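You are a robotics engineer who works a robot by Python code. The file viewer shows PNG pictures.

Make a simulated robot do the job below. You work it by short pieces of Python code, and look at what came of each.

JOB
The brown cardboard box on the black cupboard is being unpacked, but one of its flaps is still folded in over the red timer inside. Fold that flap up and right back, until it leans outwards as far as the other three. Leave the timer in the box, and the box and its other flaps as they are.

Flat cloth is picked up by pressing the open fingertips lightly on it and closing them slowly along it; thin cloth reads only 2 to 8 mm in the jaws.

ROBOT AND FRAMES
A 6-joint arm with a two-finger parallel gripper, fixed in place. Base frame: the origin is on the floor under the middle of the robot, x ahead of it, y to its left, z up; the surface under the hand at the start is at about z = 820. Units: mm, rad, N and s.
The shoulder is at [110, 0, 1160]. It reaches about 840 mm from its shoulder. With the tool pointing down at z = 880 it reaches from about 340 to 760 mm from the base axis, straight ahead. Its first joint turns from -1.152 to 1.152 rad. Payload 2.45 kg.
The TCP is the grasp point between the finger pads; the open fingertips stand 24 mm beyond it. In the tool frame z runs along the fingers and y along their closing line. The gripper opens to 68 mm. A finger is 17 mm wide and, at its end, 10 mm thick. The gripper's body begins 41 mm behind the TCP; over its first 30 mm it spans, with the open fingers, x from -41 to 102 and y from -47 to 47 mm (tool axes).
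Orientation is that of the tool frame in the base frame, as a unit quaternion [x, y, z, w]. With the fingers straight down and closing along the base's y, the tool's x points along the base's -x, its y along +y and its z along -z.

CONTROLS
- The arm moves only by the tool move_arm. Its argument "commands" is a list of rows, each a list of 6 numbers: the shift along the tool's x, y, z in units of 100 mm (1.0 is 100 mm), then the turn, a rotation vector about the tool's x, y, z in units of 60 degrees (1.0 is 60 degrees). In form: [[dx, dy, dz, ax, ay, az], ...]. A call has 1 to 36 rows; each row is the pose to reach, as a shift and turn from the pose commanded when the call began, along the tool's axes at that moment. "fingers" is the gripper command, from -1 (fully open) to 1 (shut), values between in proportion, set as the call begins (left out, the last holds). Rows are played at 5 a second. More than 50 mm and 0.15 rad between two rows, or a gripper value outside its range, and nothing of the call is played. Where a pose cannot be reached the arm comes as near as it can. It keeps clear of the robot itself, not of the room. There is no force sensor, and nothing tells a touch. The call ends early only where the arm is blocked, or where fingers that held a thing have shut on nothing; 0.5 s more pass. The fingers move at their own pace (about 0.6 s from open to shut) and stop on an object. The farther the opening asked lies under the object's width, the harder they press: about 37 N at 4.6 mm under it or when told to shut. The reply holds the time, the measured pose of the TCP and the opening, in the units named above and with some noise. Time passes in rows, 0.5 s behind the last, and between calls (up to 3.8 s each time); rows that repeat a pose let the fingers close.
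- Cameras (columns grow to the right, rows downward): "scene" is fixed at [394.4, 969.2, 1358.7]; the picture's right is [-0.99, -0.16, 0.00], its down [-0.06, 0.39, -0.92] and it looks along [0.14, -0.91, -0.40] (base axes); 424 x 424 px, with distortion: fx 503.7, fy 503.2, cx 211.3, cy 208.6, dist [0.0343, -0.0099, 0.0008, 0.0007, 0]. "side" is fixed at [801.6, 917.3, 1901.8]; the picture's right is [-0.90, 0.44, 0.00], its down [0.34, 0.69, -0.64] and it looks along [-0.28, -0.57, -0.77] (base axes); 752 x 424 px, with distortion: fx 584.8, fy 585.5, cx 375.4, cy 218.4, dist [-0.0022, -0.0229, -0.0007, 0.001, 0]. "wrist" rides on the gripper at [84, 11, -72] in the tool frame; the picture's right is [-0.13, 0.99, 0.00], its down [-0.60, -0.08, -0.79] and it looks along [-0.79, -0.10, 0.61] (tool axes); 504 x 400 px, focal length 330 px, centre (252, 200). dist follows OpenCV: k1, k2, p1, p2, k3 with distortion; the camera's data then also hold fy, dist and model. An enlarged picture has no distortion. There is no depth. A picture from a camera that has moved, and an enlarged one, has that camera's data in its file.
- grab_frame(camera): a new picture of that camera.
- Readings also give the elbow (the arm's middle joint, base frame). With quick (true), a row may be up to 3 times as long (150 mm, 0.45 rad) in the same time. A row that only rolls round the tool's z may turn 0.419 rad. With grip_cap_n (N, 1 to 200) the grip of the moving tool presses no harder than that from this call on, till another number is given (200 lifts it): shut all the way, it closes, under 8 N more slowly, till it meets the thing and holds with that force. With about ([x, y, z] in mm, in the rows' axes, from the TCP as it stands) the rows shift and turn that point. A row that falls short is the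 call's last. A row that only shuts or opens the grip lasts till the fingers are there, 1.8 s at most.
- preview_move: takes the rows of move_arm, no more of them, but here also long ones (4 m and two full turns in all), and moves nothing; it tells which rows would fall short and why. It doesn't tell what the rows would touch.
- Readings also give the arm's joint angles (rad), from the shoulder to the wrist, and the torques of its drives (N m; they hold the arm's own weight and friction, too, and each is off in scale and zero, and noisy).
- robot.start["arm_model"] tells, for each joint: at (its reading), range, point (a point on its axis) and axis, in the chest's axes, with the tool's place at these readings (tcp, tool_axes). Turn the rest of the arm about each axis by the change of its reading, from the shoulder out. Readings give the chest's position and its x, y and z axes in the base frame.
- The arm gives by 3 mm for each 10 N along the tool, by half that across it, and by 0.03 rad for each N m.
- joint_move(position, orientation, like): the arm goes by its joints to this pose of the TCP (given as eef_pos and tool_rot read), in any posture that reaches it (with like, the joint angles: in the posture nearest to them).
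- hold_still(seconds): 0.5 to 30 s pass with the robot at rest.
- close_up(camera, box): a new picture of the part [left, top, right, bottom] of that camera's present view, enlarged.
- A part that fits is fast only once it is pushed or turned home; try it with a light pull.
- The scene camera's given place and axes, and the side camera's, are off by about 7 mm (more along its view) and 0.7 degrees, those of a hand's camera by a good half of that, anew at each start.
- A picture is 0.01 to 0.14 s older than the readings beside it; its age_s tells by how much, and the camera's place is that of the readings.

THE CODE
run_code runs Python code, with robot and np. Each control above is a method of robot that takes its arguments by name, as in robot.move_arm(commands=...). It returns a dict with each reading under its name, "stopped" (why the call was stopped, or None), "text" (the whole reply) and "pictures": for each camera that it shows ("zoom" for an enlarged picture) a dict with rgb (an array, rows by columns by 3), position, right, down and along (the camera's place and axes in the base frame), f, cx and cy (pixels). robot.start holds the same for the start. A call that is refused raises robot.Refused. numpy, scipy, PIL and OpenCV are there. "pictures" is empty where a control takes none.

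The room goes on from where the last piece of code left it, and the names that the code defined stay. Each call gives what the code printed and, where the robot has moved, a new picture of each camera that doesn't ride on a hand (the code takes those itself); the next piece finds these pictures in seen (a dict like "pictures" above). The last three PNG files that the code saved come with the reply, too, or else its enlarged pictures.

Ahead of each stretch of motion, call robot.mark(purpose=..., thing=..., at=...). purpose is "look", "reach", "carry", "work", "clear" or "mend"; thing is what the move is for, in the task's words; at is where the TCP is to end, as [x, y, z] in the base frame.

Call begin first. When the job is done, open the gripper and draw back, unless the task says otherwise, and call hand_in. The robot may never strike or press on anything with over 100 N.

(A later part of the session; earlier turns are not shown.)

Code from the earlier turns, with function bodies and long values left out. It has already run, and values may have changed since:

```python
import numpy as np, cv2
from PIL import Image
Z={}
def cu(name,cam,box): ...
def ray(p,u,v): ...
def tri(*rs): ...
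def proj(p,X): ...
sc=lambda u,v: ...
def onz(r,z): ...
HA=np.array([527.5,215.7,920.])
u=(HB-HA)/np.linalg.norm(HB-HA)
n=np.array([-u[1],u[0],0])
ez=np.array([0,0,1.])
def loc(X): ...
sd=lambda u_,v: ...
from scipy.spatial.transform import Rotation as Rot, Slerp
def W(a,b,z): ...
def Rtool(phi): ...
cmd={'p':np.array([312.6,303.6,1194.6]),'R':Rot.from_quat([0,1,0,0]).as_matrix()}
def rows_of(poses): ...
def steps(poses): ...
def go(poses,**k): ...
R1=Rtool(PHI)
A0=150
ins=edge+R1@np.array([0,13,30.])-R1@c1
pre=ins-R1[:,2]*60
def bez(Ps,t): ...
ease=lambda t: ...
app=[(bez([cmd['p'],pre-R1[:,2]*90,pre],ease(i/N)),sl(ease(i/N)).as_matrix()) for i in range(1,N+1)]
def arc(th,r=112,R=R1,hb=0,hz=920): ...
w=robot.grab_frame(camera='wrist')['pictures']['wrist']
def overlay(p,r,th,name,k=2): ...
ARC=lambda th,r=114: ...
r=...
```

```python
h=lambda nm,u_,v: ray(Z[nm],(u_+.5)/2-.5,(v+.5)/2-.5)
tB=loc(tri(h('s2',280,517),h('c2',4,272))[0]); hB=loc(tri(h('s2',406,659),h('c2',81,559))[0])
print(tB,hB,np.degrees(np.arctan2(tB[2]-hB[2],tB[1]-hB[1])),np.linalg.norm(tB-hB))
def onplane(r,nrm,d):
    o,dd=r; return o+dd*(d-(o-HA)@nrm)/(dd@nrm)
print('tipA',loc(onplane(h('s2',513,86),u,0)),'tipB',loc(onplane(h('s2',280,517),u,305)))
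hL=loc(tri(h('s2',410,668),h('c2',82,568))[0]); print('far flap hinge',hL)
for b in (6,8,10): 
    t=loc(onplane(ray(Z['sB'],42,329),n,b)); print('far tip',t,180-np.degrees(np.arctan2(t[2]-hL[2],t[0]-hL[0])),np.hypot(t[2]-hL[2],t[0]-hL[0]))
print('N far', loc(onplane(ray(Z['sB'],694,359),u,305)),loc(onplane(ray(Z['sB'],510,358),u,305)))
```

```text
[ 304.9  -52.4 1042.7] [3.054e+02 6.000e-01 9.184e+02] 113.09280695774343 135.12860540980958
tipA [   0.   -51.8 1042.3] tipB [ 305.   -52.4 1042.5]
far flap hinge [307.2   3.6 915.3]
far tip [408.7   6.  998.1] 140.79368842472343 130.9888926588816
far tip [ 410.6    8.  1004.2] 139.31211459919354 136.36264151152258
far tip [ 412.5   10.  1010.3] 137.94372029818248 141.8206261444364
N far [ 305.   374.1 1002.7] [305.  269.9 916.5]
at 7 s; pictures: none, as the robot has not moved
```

```python
def bz(r):
    o,d=r; o=loc(o)[1:]; d=np.array([d@n,d[2]]); return o,d/np.linalg.norm(d)
def off(r,pt):
    o,d=bz(r); nn=np.array([-d[1],d[0]]); return nn.round(2),round(float((o-np.array(pt))@nn),1)
print('w1 edge',off(h('w1',307,0),(122.5,979)),off(h('w1',413,322),(122.5,979)))
print('w1 hinge outer',off(h('w1',261,0),(0,921)),off(h('w1',397,347),(0,921)))
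print('w2 edge',off(h('w2',147,0),(-51,1043)),off(h('w2',387,465),(-51,1043)))
print('w2 hinge',off(h('w2',941,0),(1.5,918.4)),off(h('w2',782,464),(1.5,918.4)))
print('w2 finger', off(h('w2',428,232),(-33.9,1027.3)), off(h('w2',550,220),(-19,1013.9)))
cu('w2z','wrist',[170,60,330,187])
```

```text
w1 edge (array([ 0.5 , -0.87]), -3.1) (array([ 0.49, -0.87]), -3.9)
w1 hinge outer (array([ 0.45, -0.89]), -7.2) (array([ 0.45, -0.89]), -6.8)
w2 edge (array([ 0.33, -0.94]), -6.1) (array([ 0.33, -0.94]), -5.9)
w2 hinge (array([ 0.97, -0.23]), 5.6) (array([ 0.98, -0.21]), 8.8)
w2 finger (array([ 0.56, -0.83]), -1.7) (array([ 0.73, -0.68]), 0.0)
w2z {'position': array([ 541.1,  294.4, 1083.7]), 'right': array([-0.4292,  0.612 , -0.6642]), 'down': array([0.0925, 0.7613, 0.6418]), 'along': array([ 0.8985,  0.2139, -0.3833]), 'f': 1038.5, 'cx': 258.3, 'cy': 440.9, 'age_s': 0.044, 'rgb': (400, 504, 3)}
at 7 s; pictures: w2z.png
```

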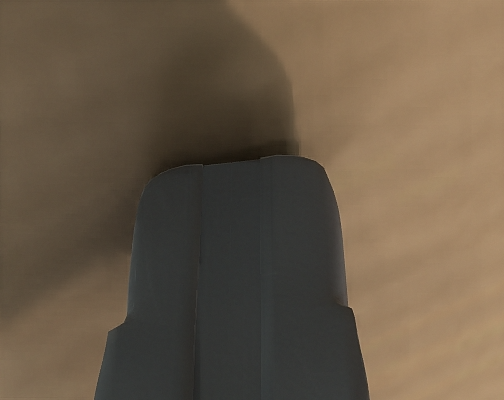

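```python
HB_,HZ_=8.5,926.
def push(th,rc=103,R=R1):
    t=np.radians(th); e=np.cos(t)*n+np.sin(t)*ez; m=np.sin(t)*n-np.cos(t)*ez
    tip=W(A0,HB_,HZ_)+rc*e+m*(9*abs(R[:,1]@m))
    return (tip-R[:,2]*24,R)
print(loc(push(113)[0]),loc(cmd['p']))
sw=[push(t) for t in (117,124,131,137,141,143)]
robot.mark(purpose='work',thing='folded-in flap of the cardboard box',at=[float(x) for x in sw[-1][0]])
r=go(sw)
def look(tag,th):
    Z['w'+tag]=robot.grab_frame(camera='wrist')['pictures']['wrist']
    for nm,cam,box in (('s','side',[200,170,580,424]),('c','scene',[0,150,274,424])):
        Z[nm+tag]=robot.close_up(camera=cam,box=box)['pictures']['zoom']
    overlay(Z['w'+tag],r,th,'o1.png'); overlay(Z['s'+tag],r,th,'o2.png'); overlay(Z['c'+tag],r,th,'o3.png')
look('3',140)
```

```text
[ 150.   -12.2 1040.1] [ 150.    -9.7 1037.6]
time_s: 8.6
eef_pos: [674.3, 280.8, 1006.3]
tool_rot: [-0.356, 0.863, -0.331, 0.138]
grip_width: 0.0
joint angles: [-0.651, 1.073, 0.0, 1.025, -0.84, 1.101, 0.288]
joint torques: [-0.39, -10.71, -0.63, -3.56, -0.32, 0.12, 0.0]
elbow: [342.5, 177.5, 1287.0]
joints allow a turn about the tool's z of: [2.618, -3.142]
chest position: [110.6, 0.1, 1159.7]
chest axes: [[1.0, 0.0, 0.0], [0.0, 1.0, 0.0], [0.0, 0.0, 1.0]]
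loc [ 149.8  -57.8 1006.3] cmd [ 150.   -57.2 1006.4]
at 9 s; pictures: scene, side, o1.png, o2.png, o3.png
```

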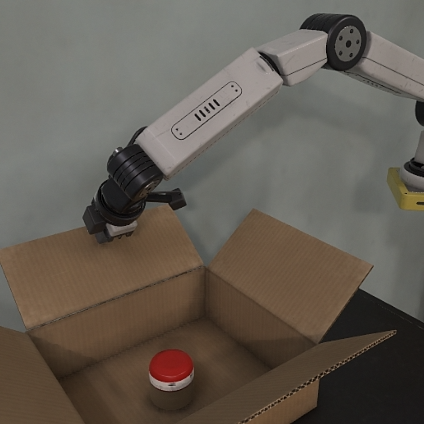

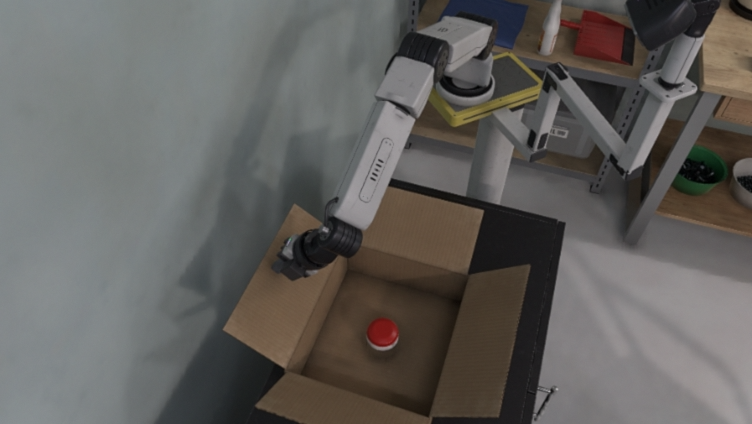

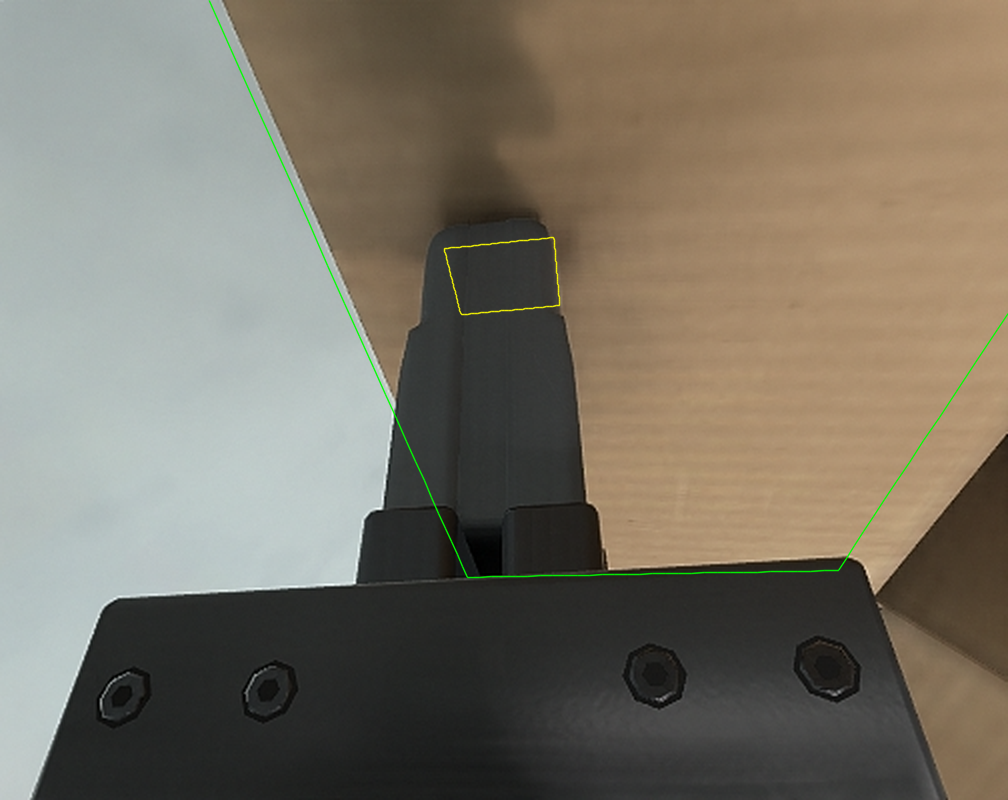

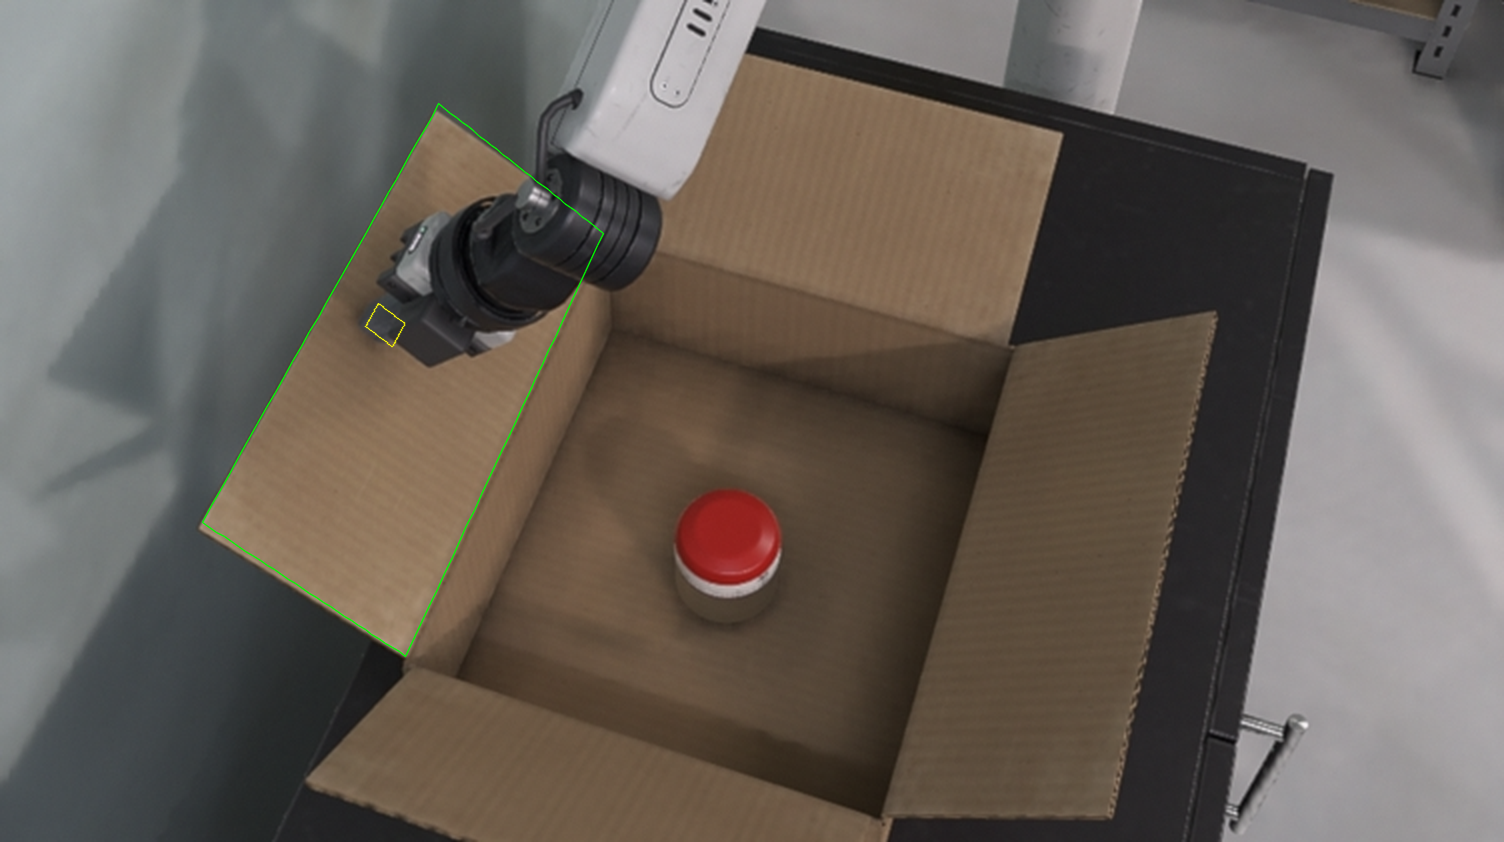

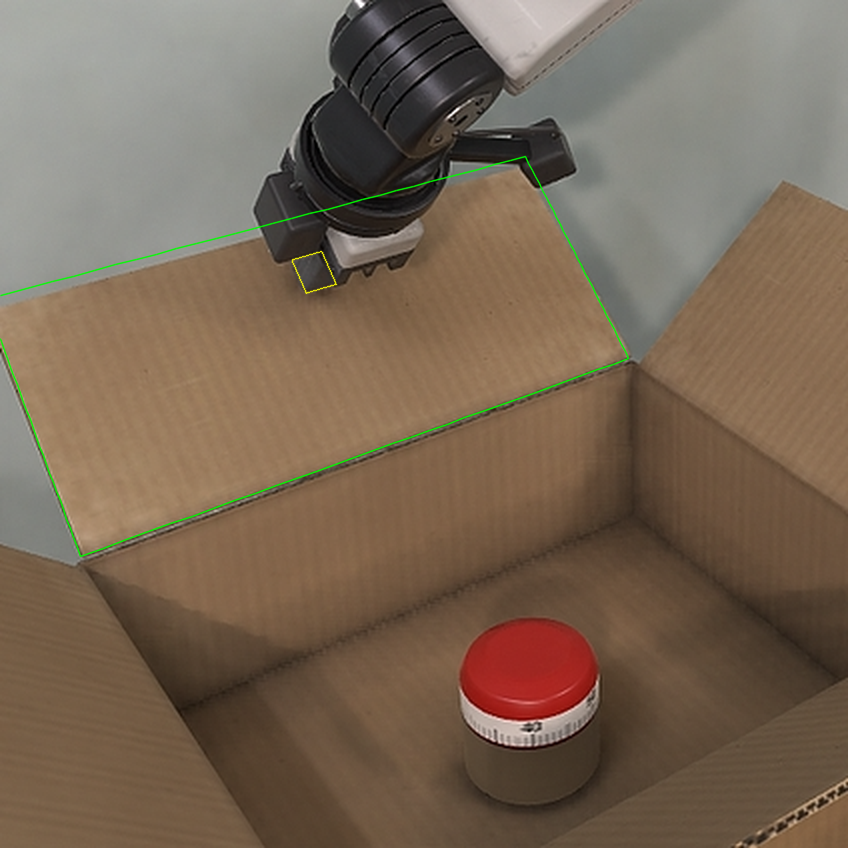

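```python
sw=[push(t) for t in (146,148)]
robot.mark(purpose='work',thing='folded-in flap of the cardboard box',at=[float(x) for x in sw[-1][0]])
r=go(sw)
p0=cmd['p'].copy()
bk=[(p0-R1[:,2]*d,R1) for d in (6,18,34,50,60)]
robot.mark(purpose='clear',thing='folded-in flap of the cardboard box',at=[float(x) for x in bk[-1][0]])
r=go(bk)
look('4',[140,120])
```

```text
time_s: 9.5
eef_pos: [676.6, 278.4, 1001.0]
tool_rot: [-0.356, 0.862, -0.332, 0.138]
grip_width: 0.0
joint angles: [-0.644, 1.087, 0.0, 1.018, -0.843, 1.093, 0.29]
joint torques: [-0.29, -10.54, -0.7, -3.74, -0.31, 0.09, -0.01]
elbow: [348.0, 176.5, 1282.6]
joints allow a turn about the tool's z of: [2.618, -3.142]
chest position: [110.6, 0.1, 1159.7]
chest axes: [[1.0, 0.0, 0.0], [0.0, 1.0, 0.0], [0.0, 0.0, 1.0]]
loc [ 149.7  -61.2 1001. ] cmd [150.  -62.  999.7]
time_s: 10.9
eef_pos: [648.8, 307.3, 1044.2]
tool_rot: [-0.356, 0.862, -0.332, 0.138]
grip_width: 0.0
joint angles: [-0.71, 0.995, 0.0, 1.054, -0.81, 1.173, 0.286]
joint torques: [-0.4, -10.29, -0.72, -3.87, -0.27, 0.22, -0.02]
elbow: [323.4, 182.7, 1306.3]
joints allow a turn about the tool's z of: [2.618, -3.142]
chest position: [110.6, 0.1, 1159.7]
chest axes: [[1.0, 0.0, 0.0], [0.0, 1.0, 0.0], [0.0, 0.0, 1.0]]
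loc [ 150.5  -21.1 1044.2] cmd [ 150.   -21.8 1044.3]
at 11 s; pictures: scene, side, o1.png, o2.png, o3.png
```

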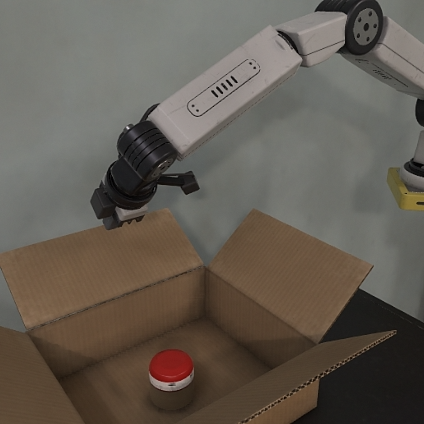

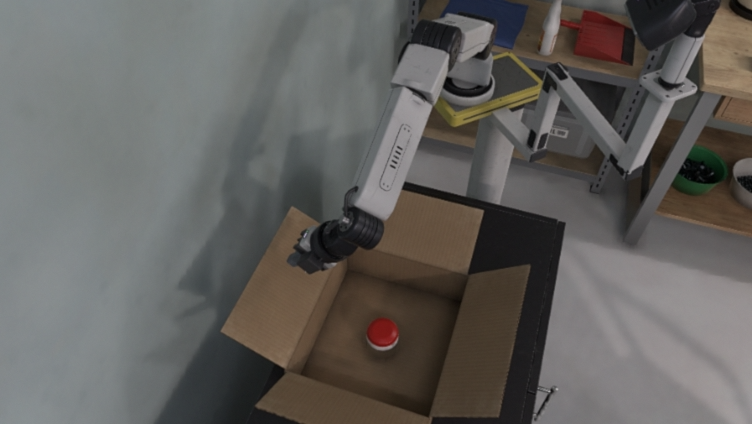

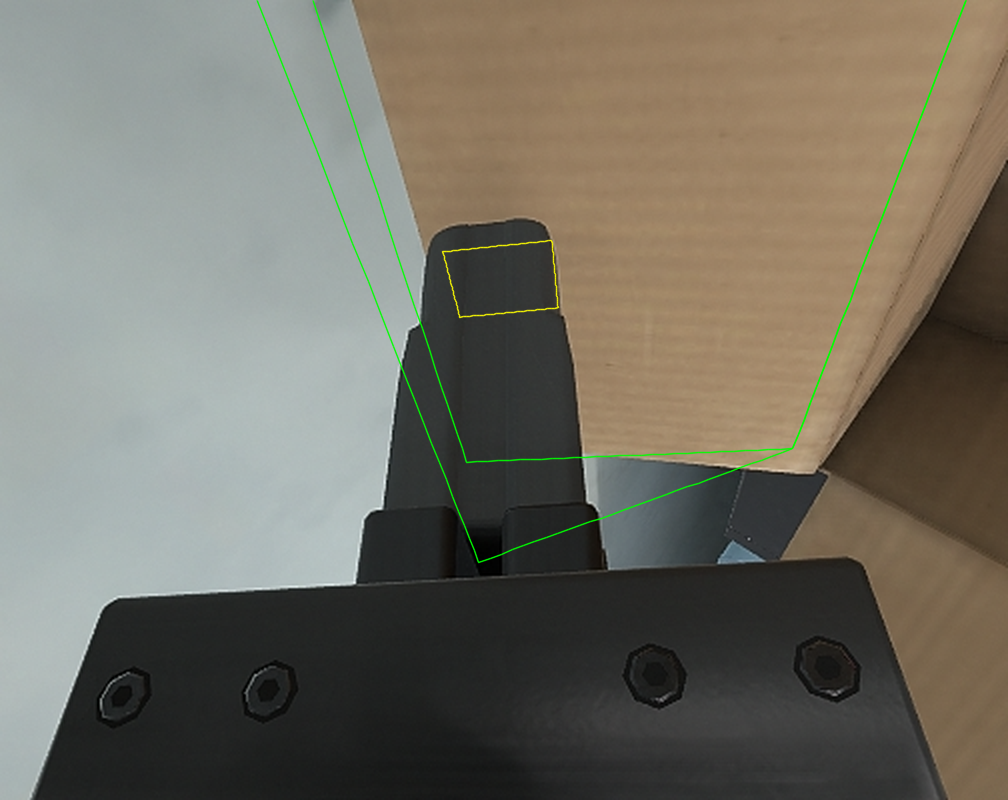

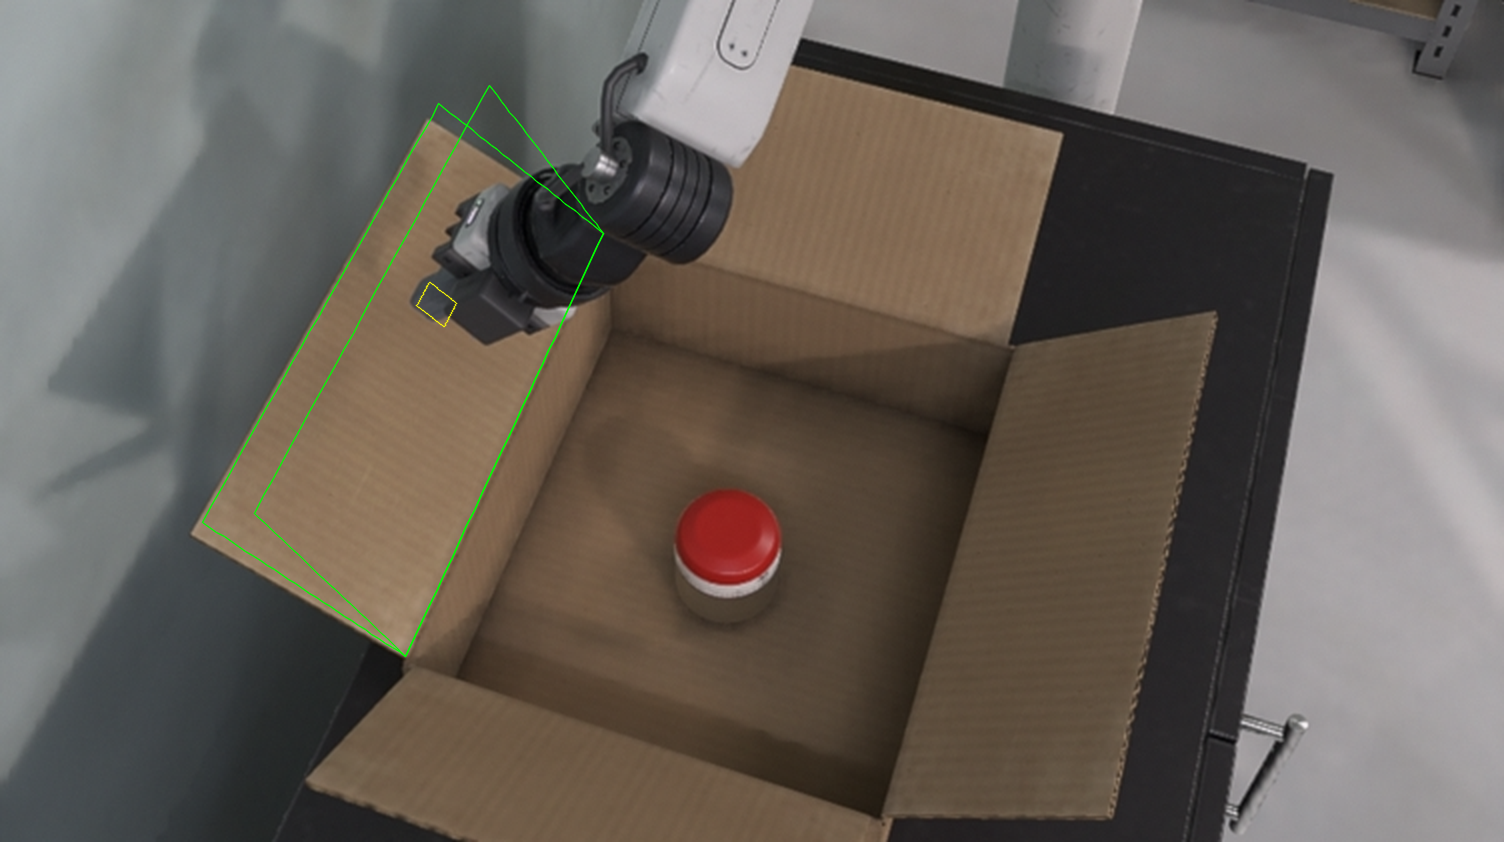

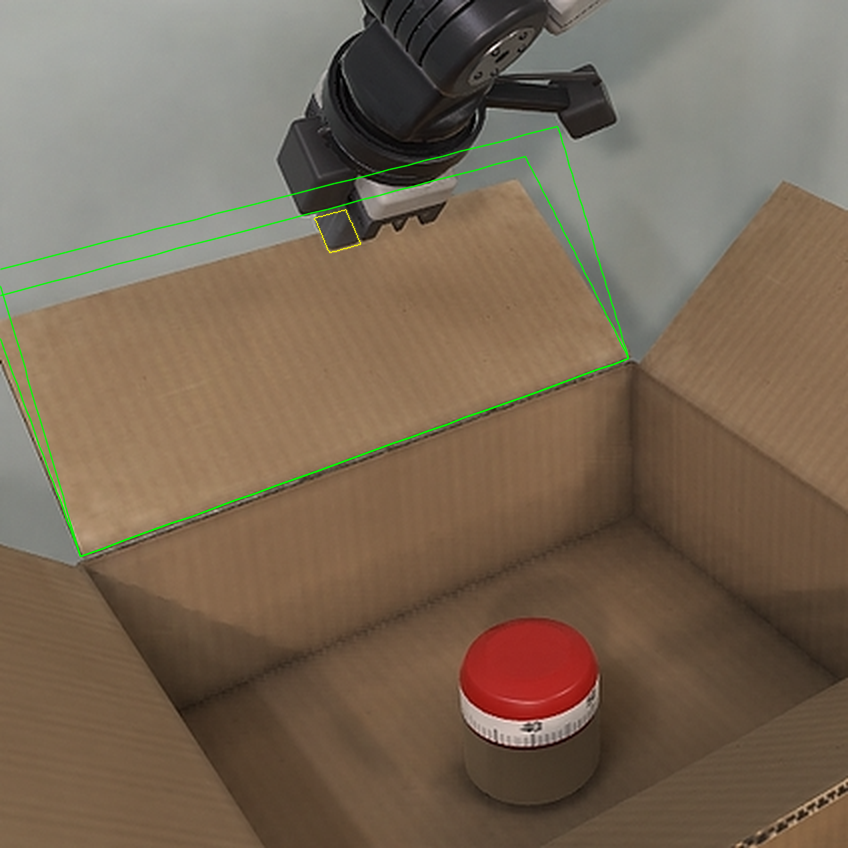

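```python
tA,e=tri(h('s4',428,119),h('c4',517,180)); tA=loc(tA); tB=loc(onplane(h('s4',191,533),u,305))
for t in (tA,tB): print(t,np.degrees(np.arctan2(t[2]-918.4,t[1]-1)),np.hypot(t[2]-918.4,t[1]-1))
hR=loc(onplane(h('c4',640,365),u,-1)); print('R hinge',hR,180-np.degrees(np.arctan2(1004-hR[2],102)))
```

```text
[ 4.000e-01 -1.133e+02  9.894e+02] 148.15259278067393 134.55664234812045
[ 305.  -114.3  989.7] 148.26789977309377 135.56467091392216
R hinge [ -1.    9.7 919.8] 140.460661010668
at 11 s; pictures: none, as the robot has not moved
```

```python
p0=cmd['p'].copy(); p1=W(110,55,1165)
bk=[(p0+(p1-p0)*ease(i/6),R1) for i in range(1,7)]
print(steps(bk)); pv=robot.preview_move(commands=rows_of(bk))['text']; print(pv)
if 'every row is in reach' in pv:
    robot.mark(purpose='clear',thing='cardboard box',at=[float(x) for x in p1])
    r=go(bk,fingers=-1)
look('5',148)
```

```text
[(11.0, 0.0), (27.5, 0.0), (35.8, 0.0), (35.8, 0.0), (27.5, 0.0), (11.0, 0.0)]
every row is in reach
time_s: 12.6
eef_pos: [566.6, 331.9, 1165.1]
tool_rot: [-0.356, 0.862, -0.332, 0.138]
grip_width: 68.1
joint angles: [-0.841, 0.696, 0.0, 1.215, -0.754, 1.354, 0.276]
joint torques: [-0.45, -9.09, -0.65, -3.88, -0.26, 0.25, -0.09]
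elbow: [258.4, 166.3, 1383.6]
joints allow a turn about the tool's z of: [2.618, -3.142]
chest position: [110.6, 0.1, 1159.7]
chest axes: [[1.0, 0.0, 0.0], [0.0, 1.0, 0.0], [0.0, 0.0, 1.0]]
loc [ 109.8   54.5 1165.1] cmd [ 110.   55. 1165.]
at 13 s; pictures: scene, side, o1.png, o2.png, o3.png
```

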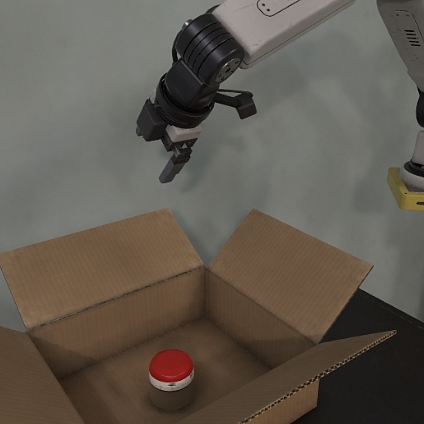

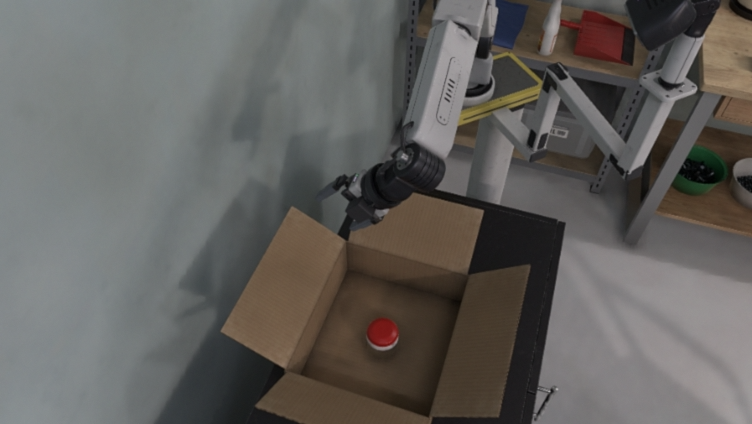

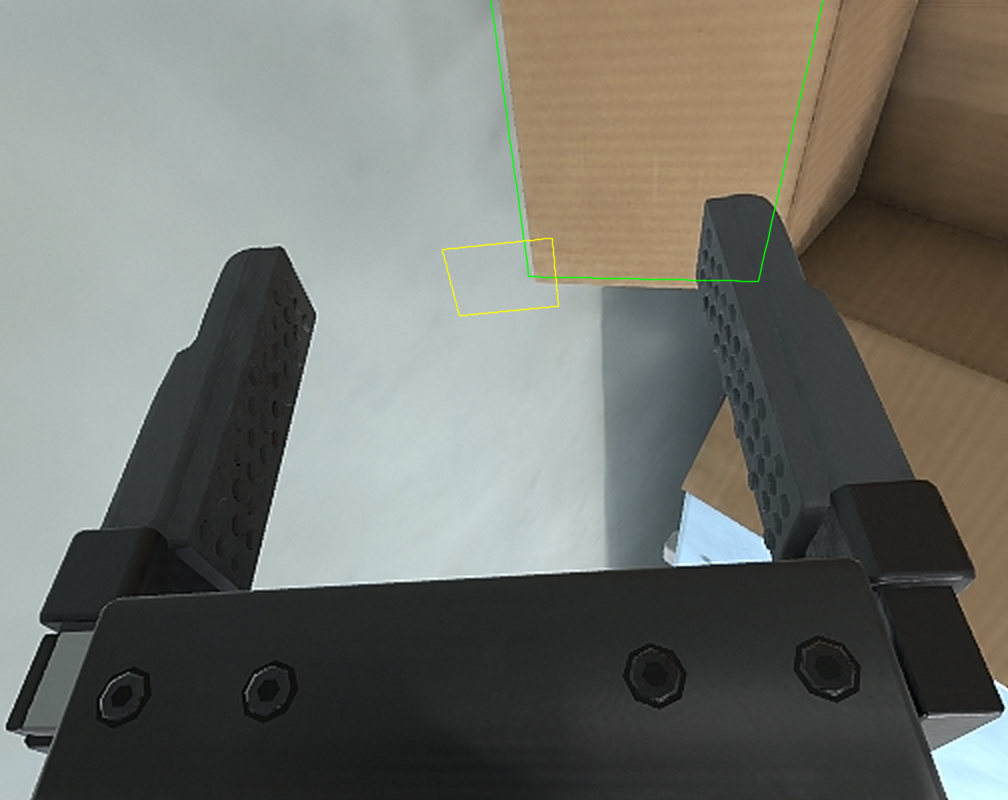

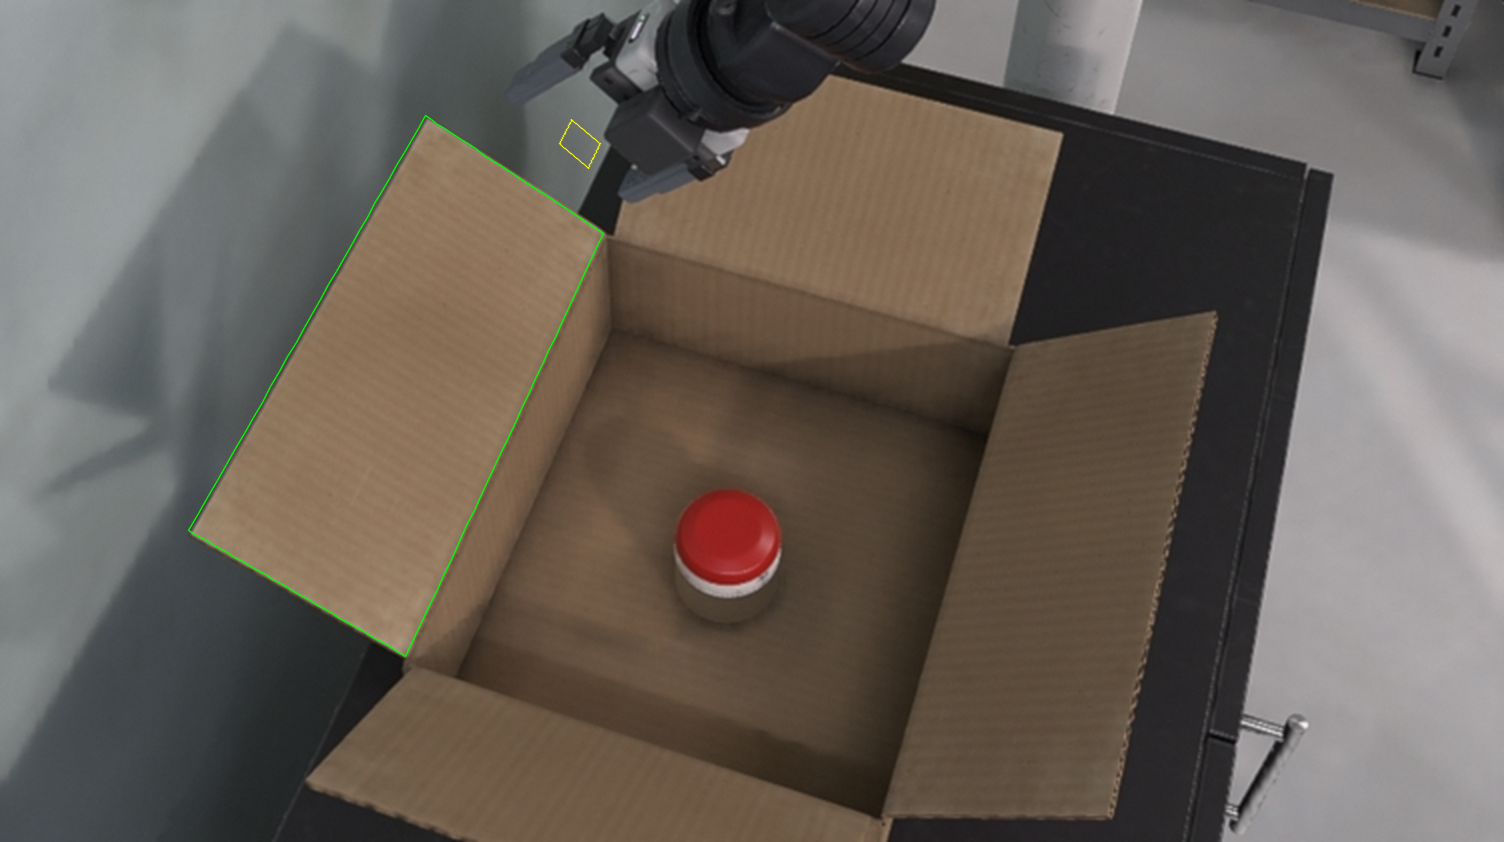

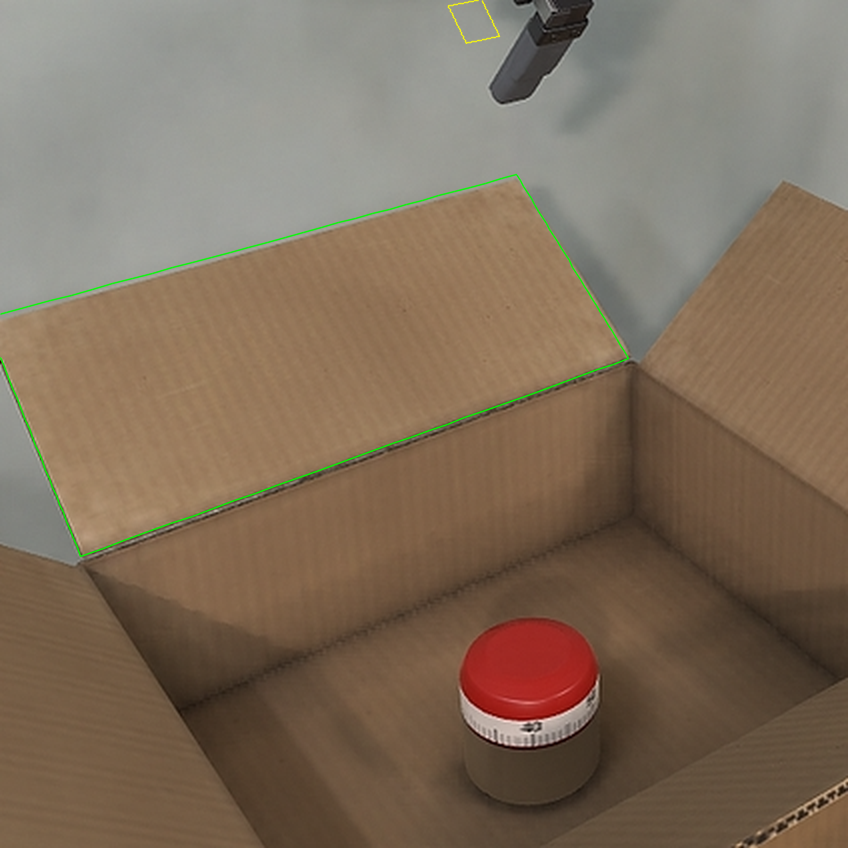

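Request:
hand_in()

```text
Handed in.
```

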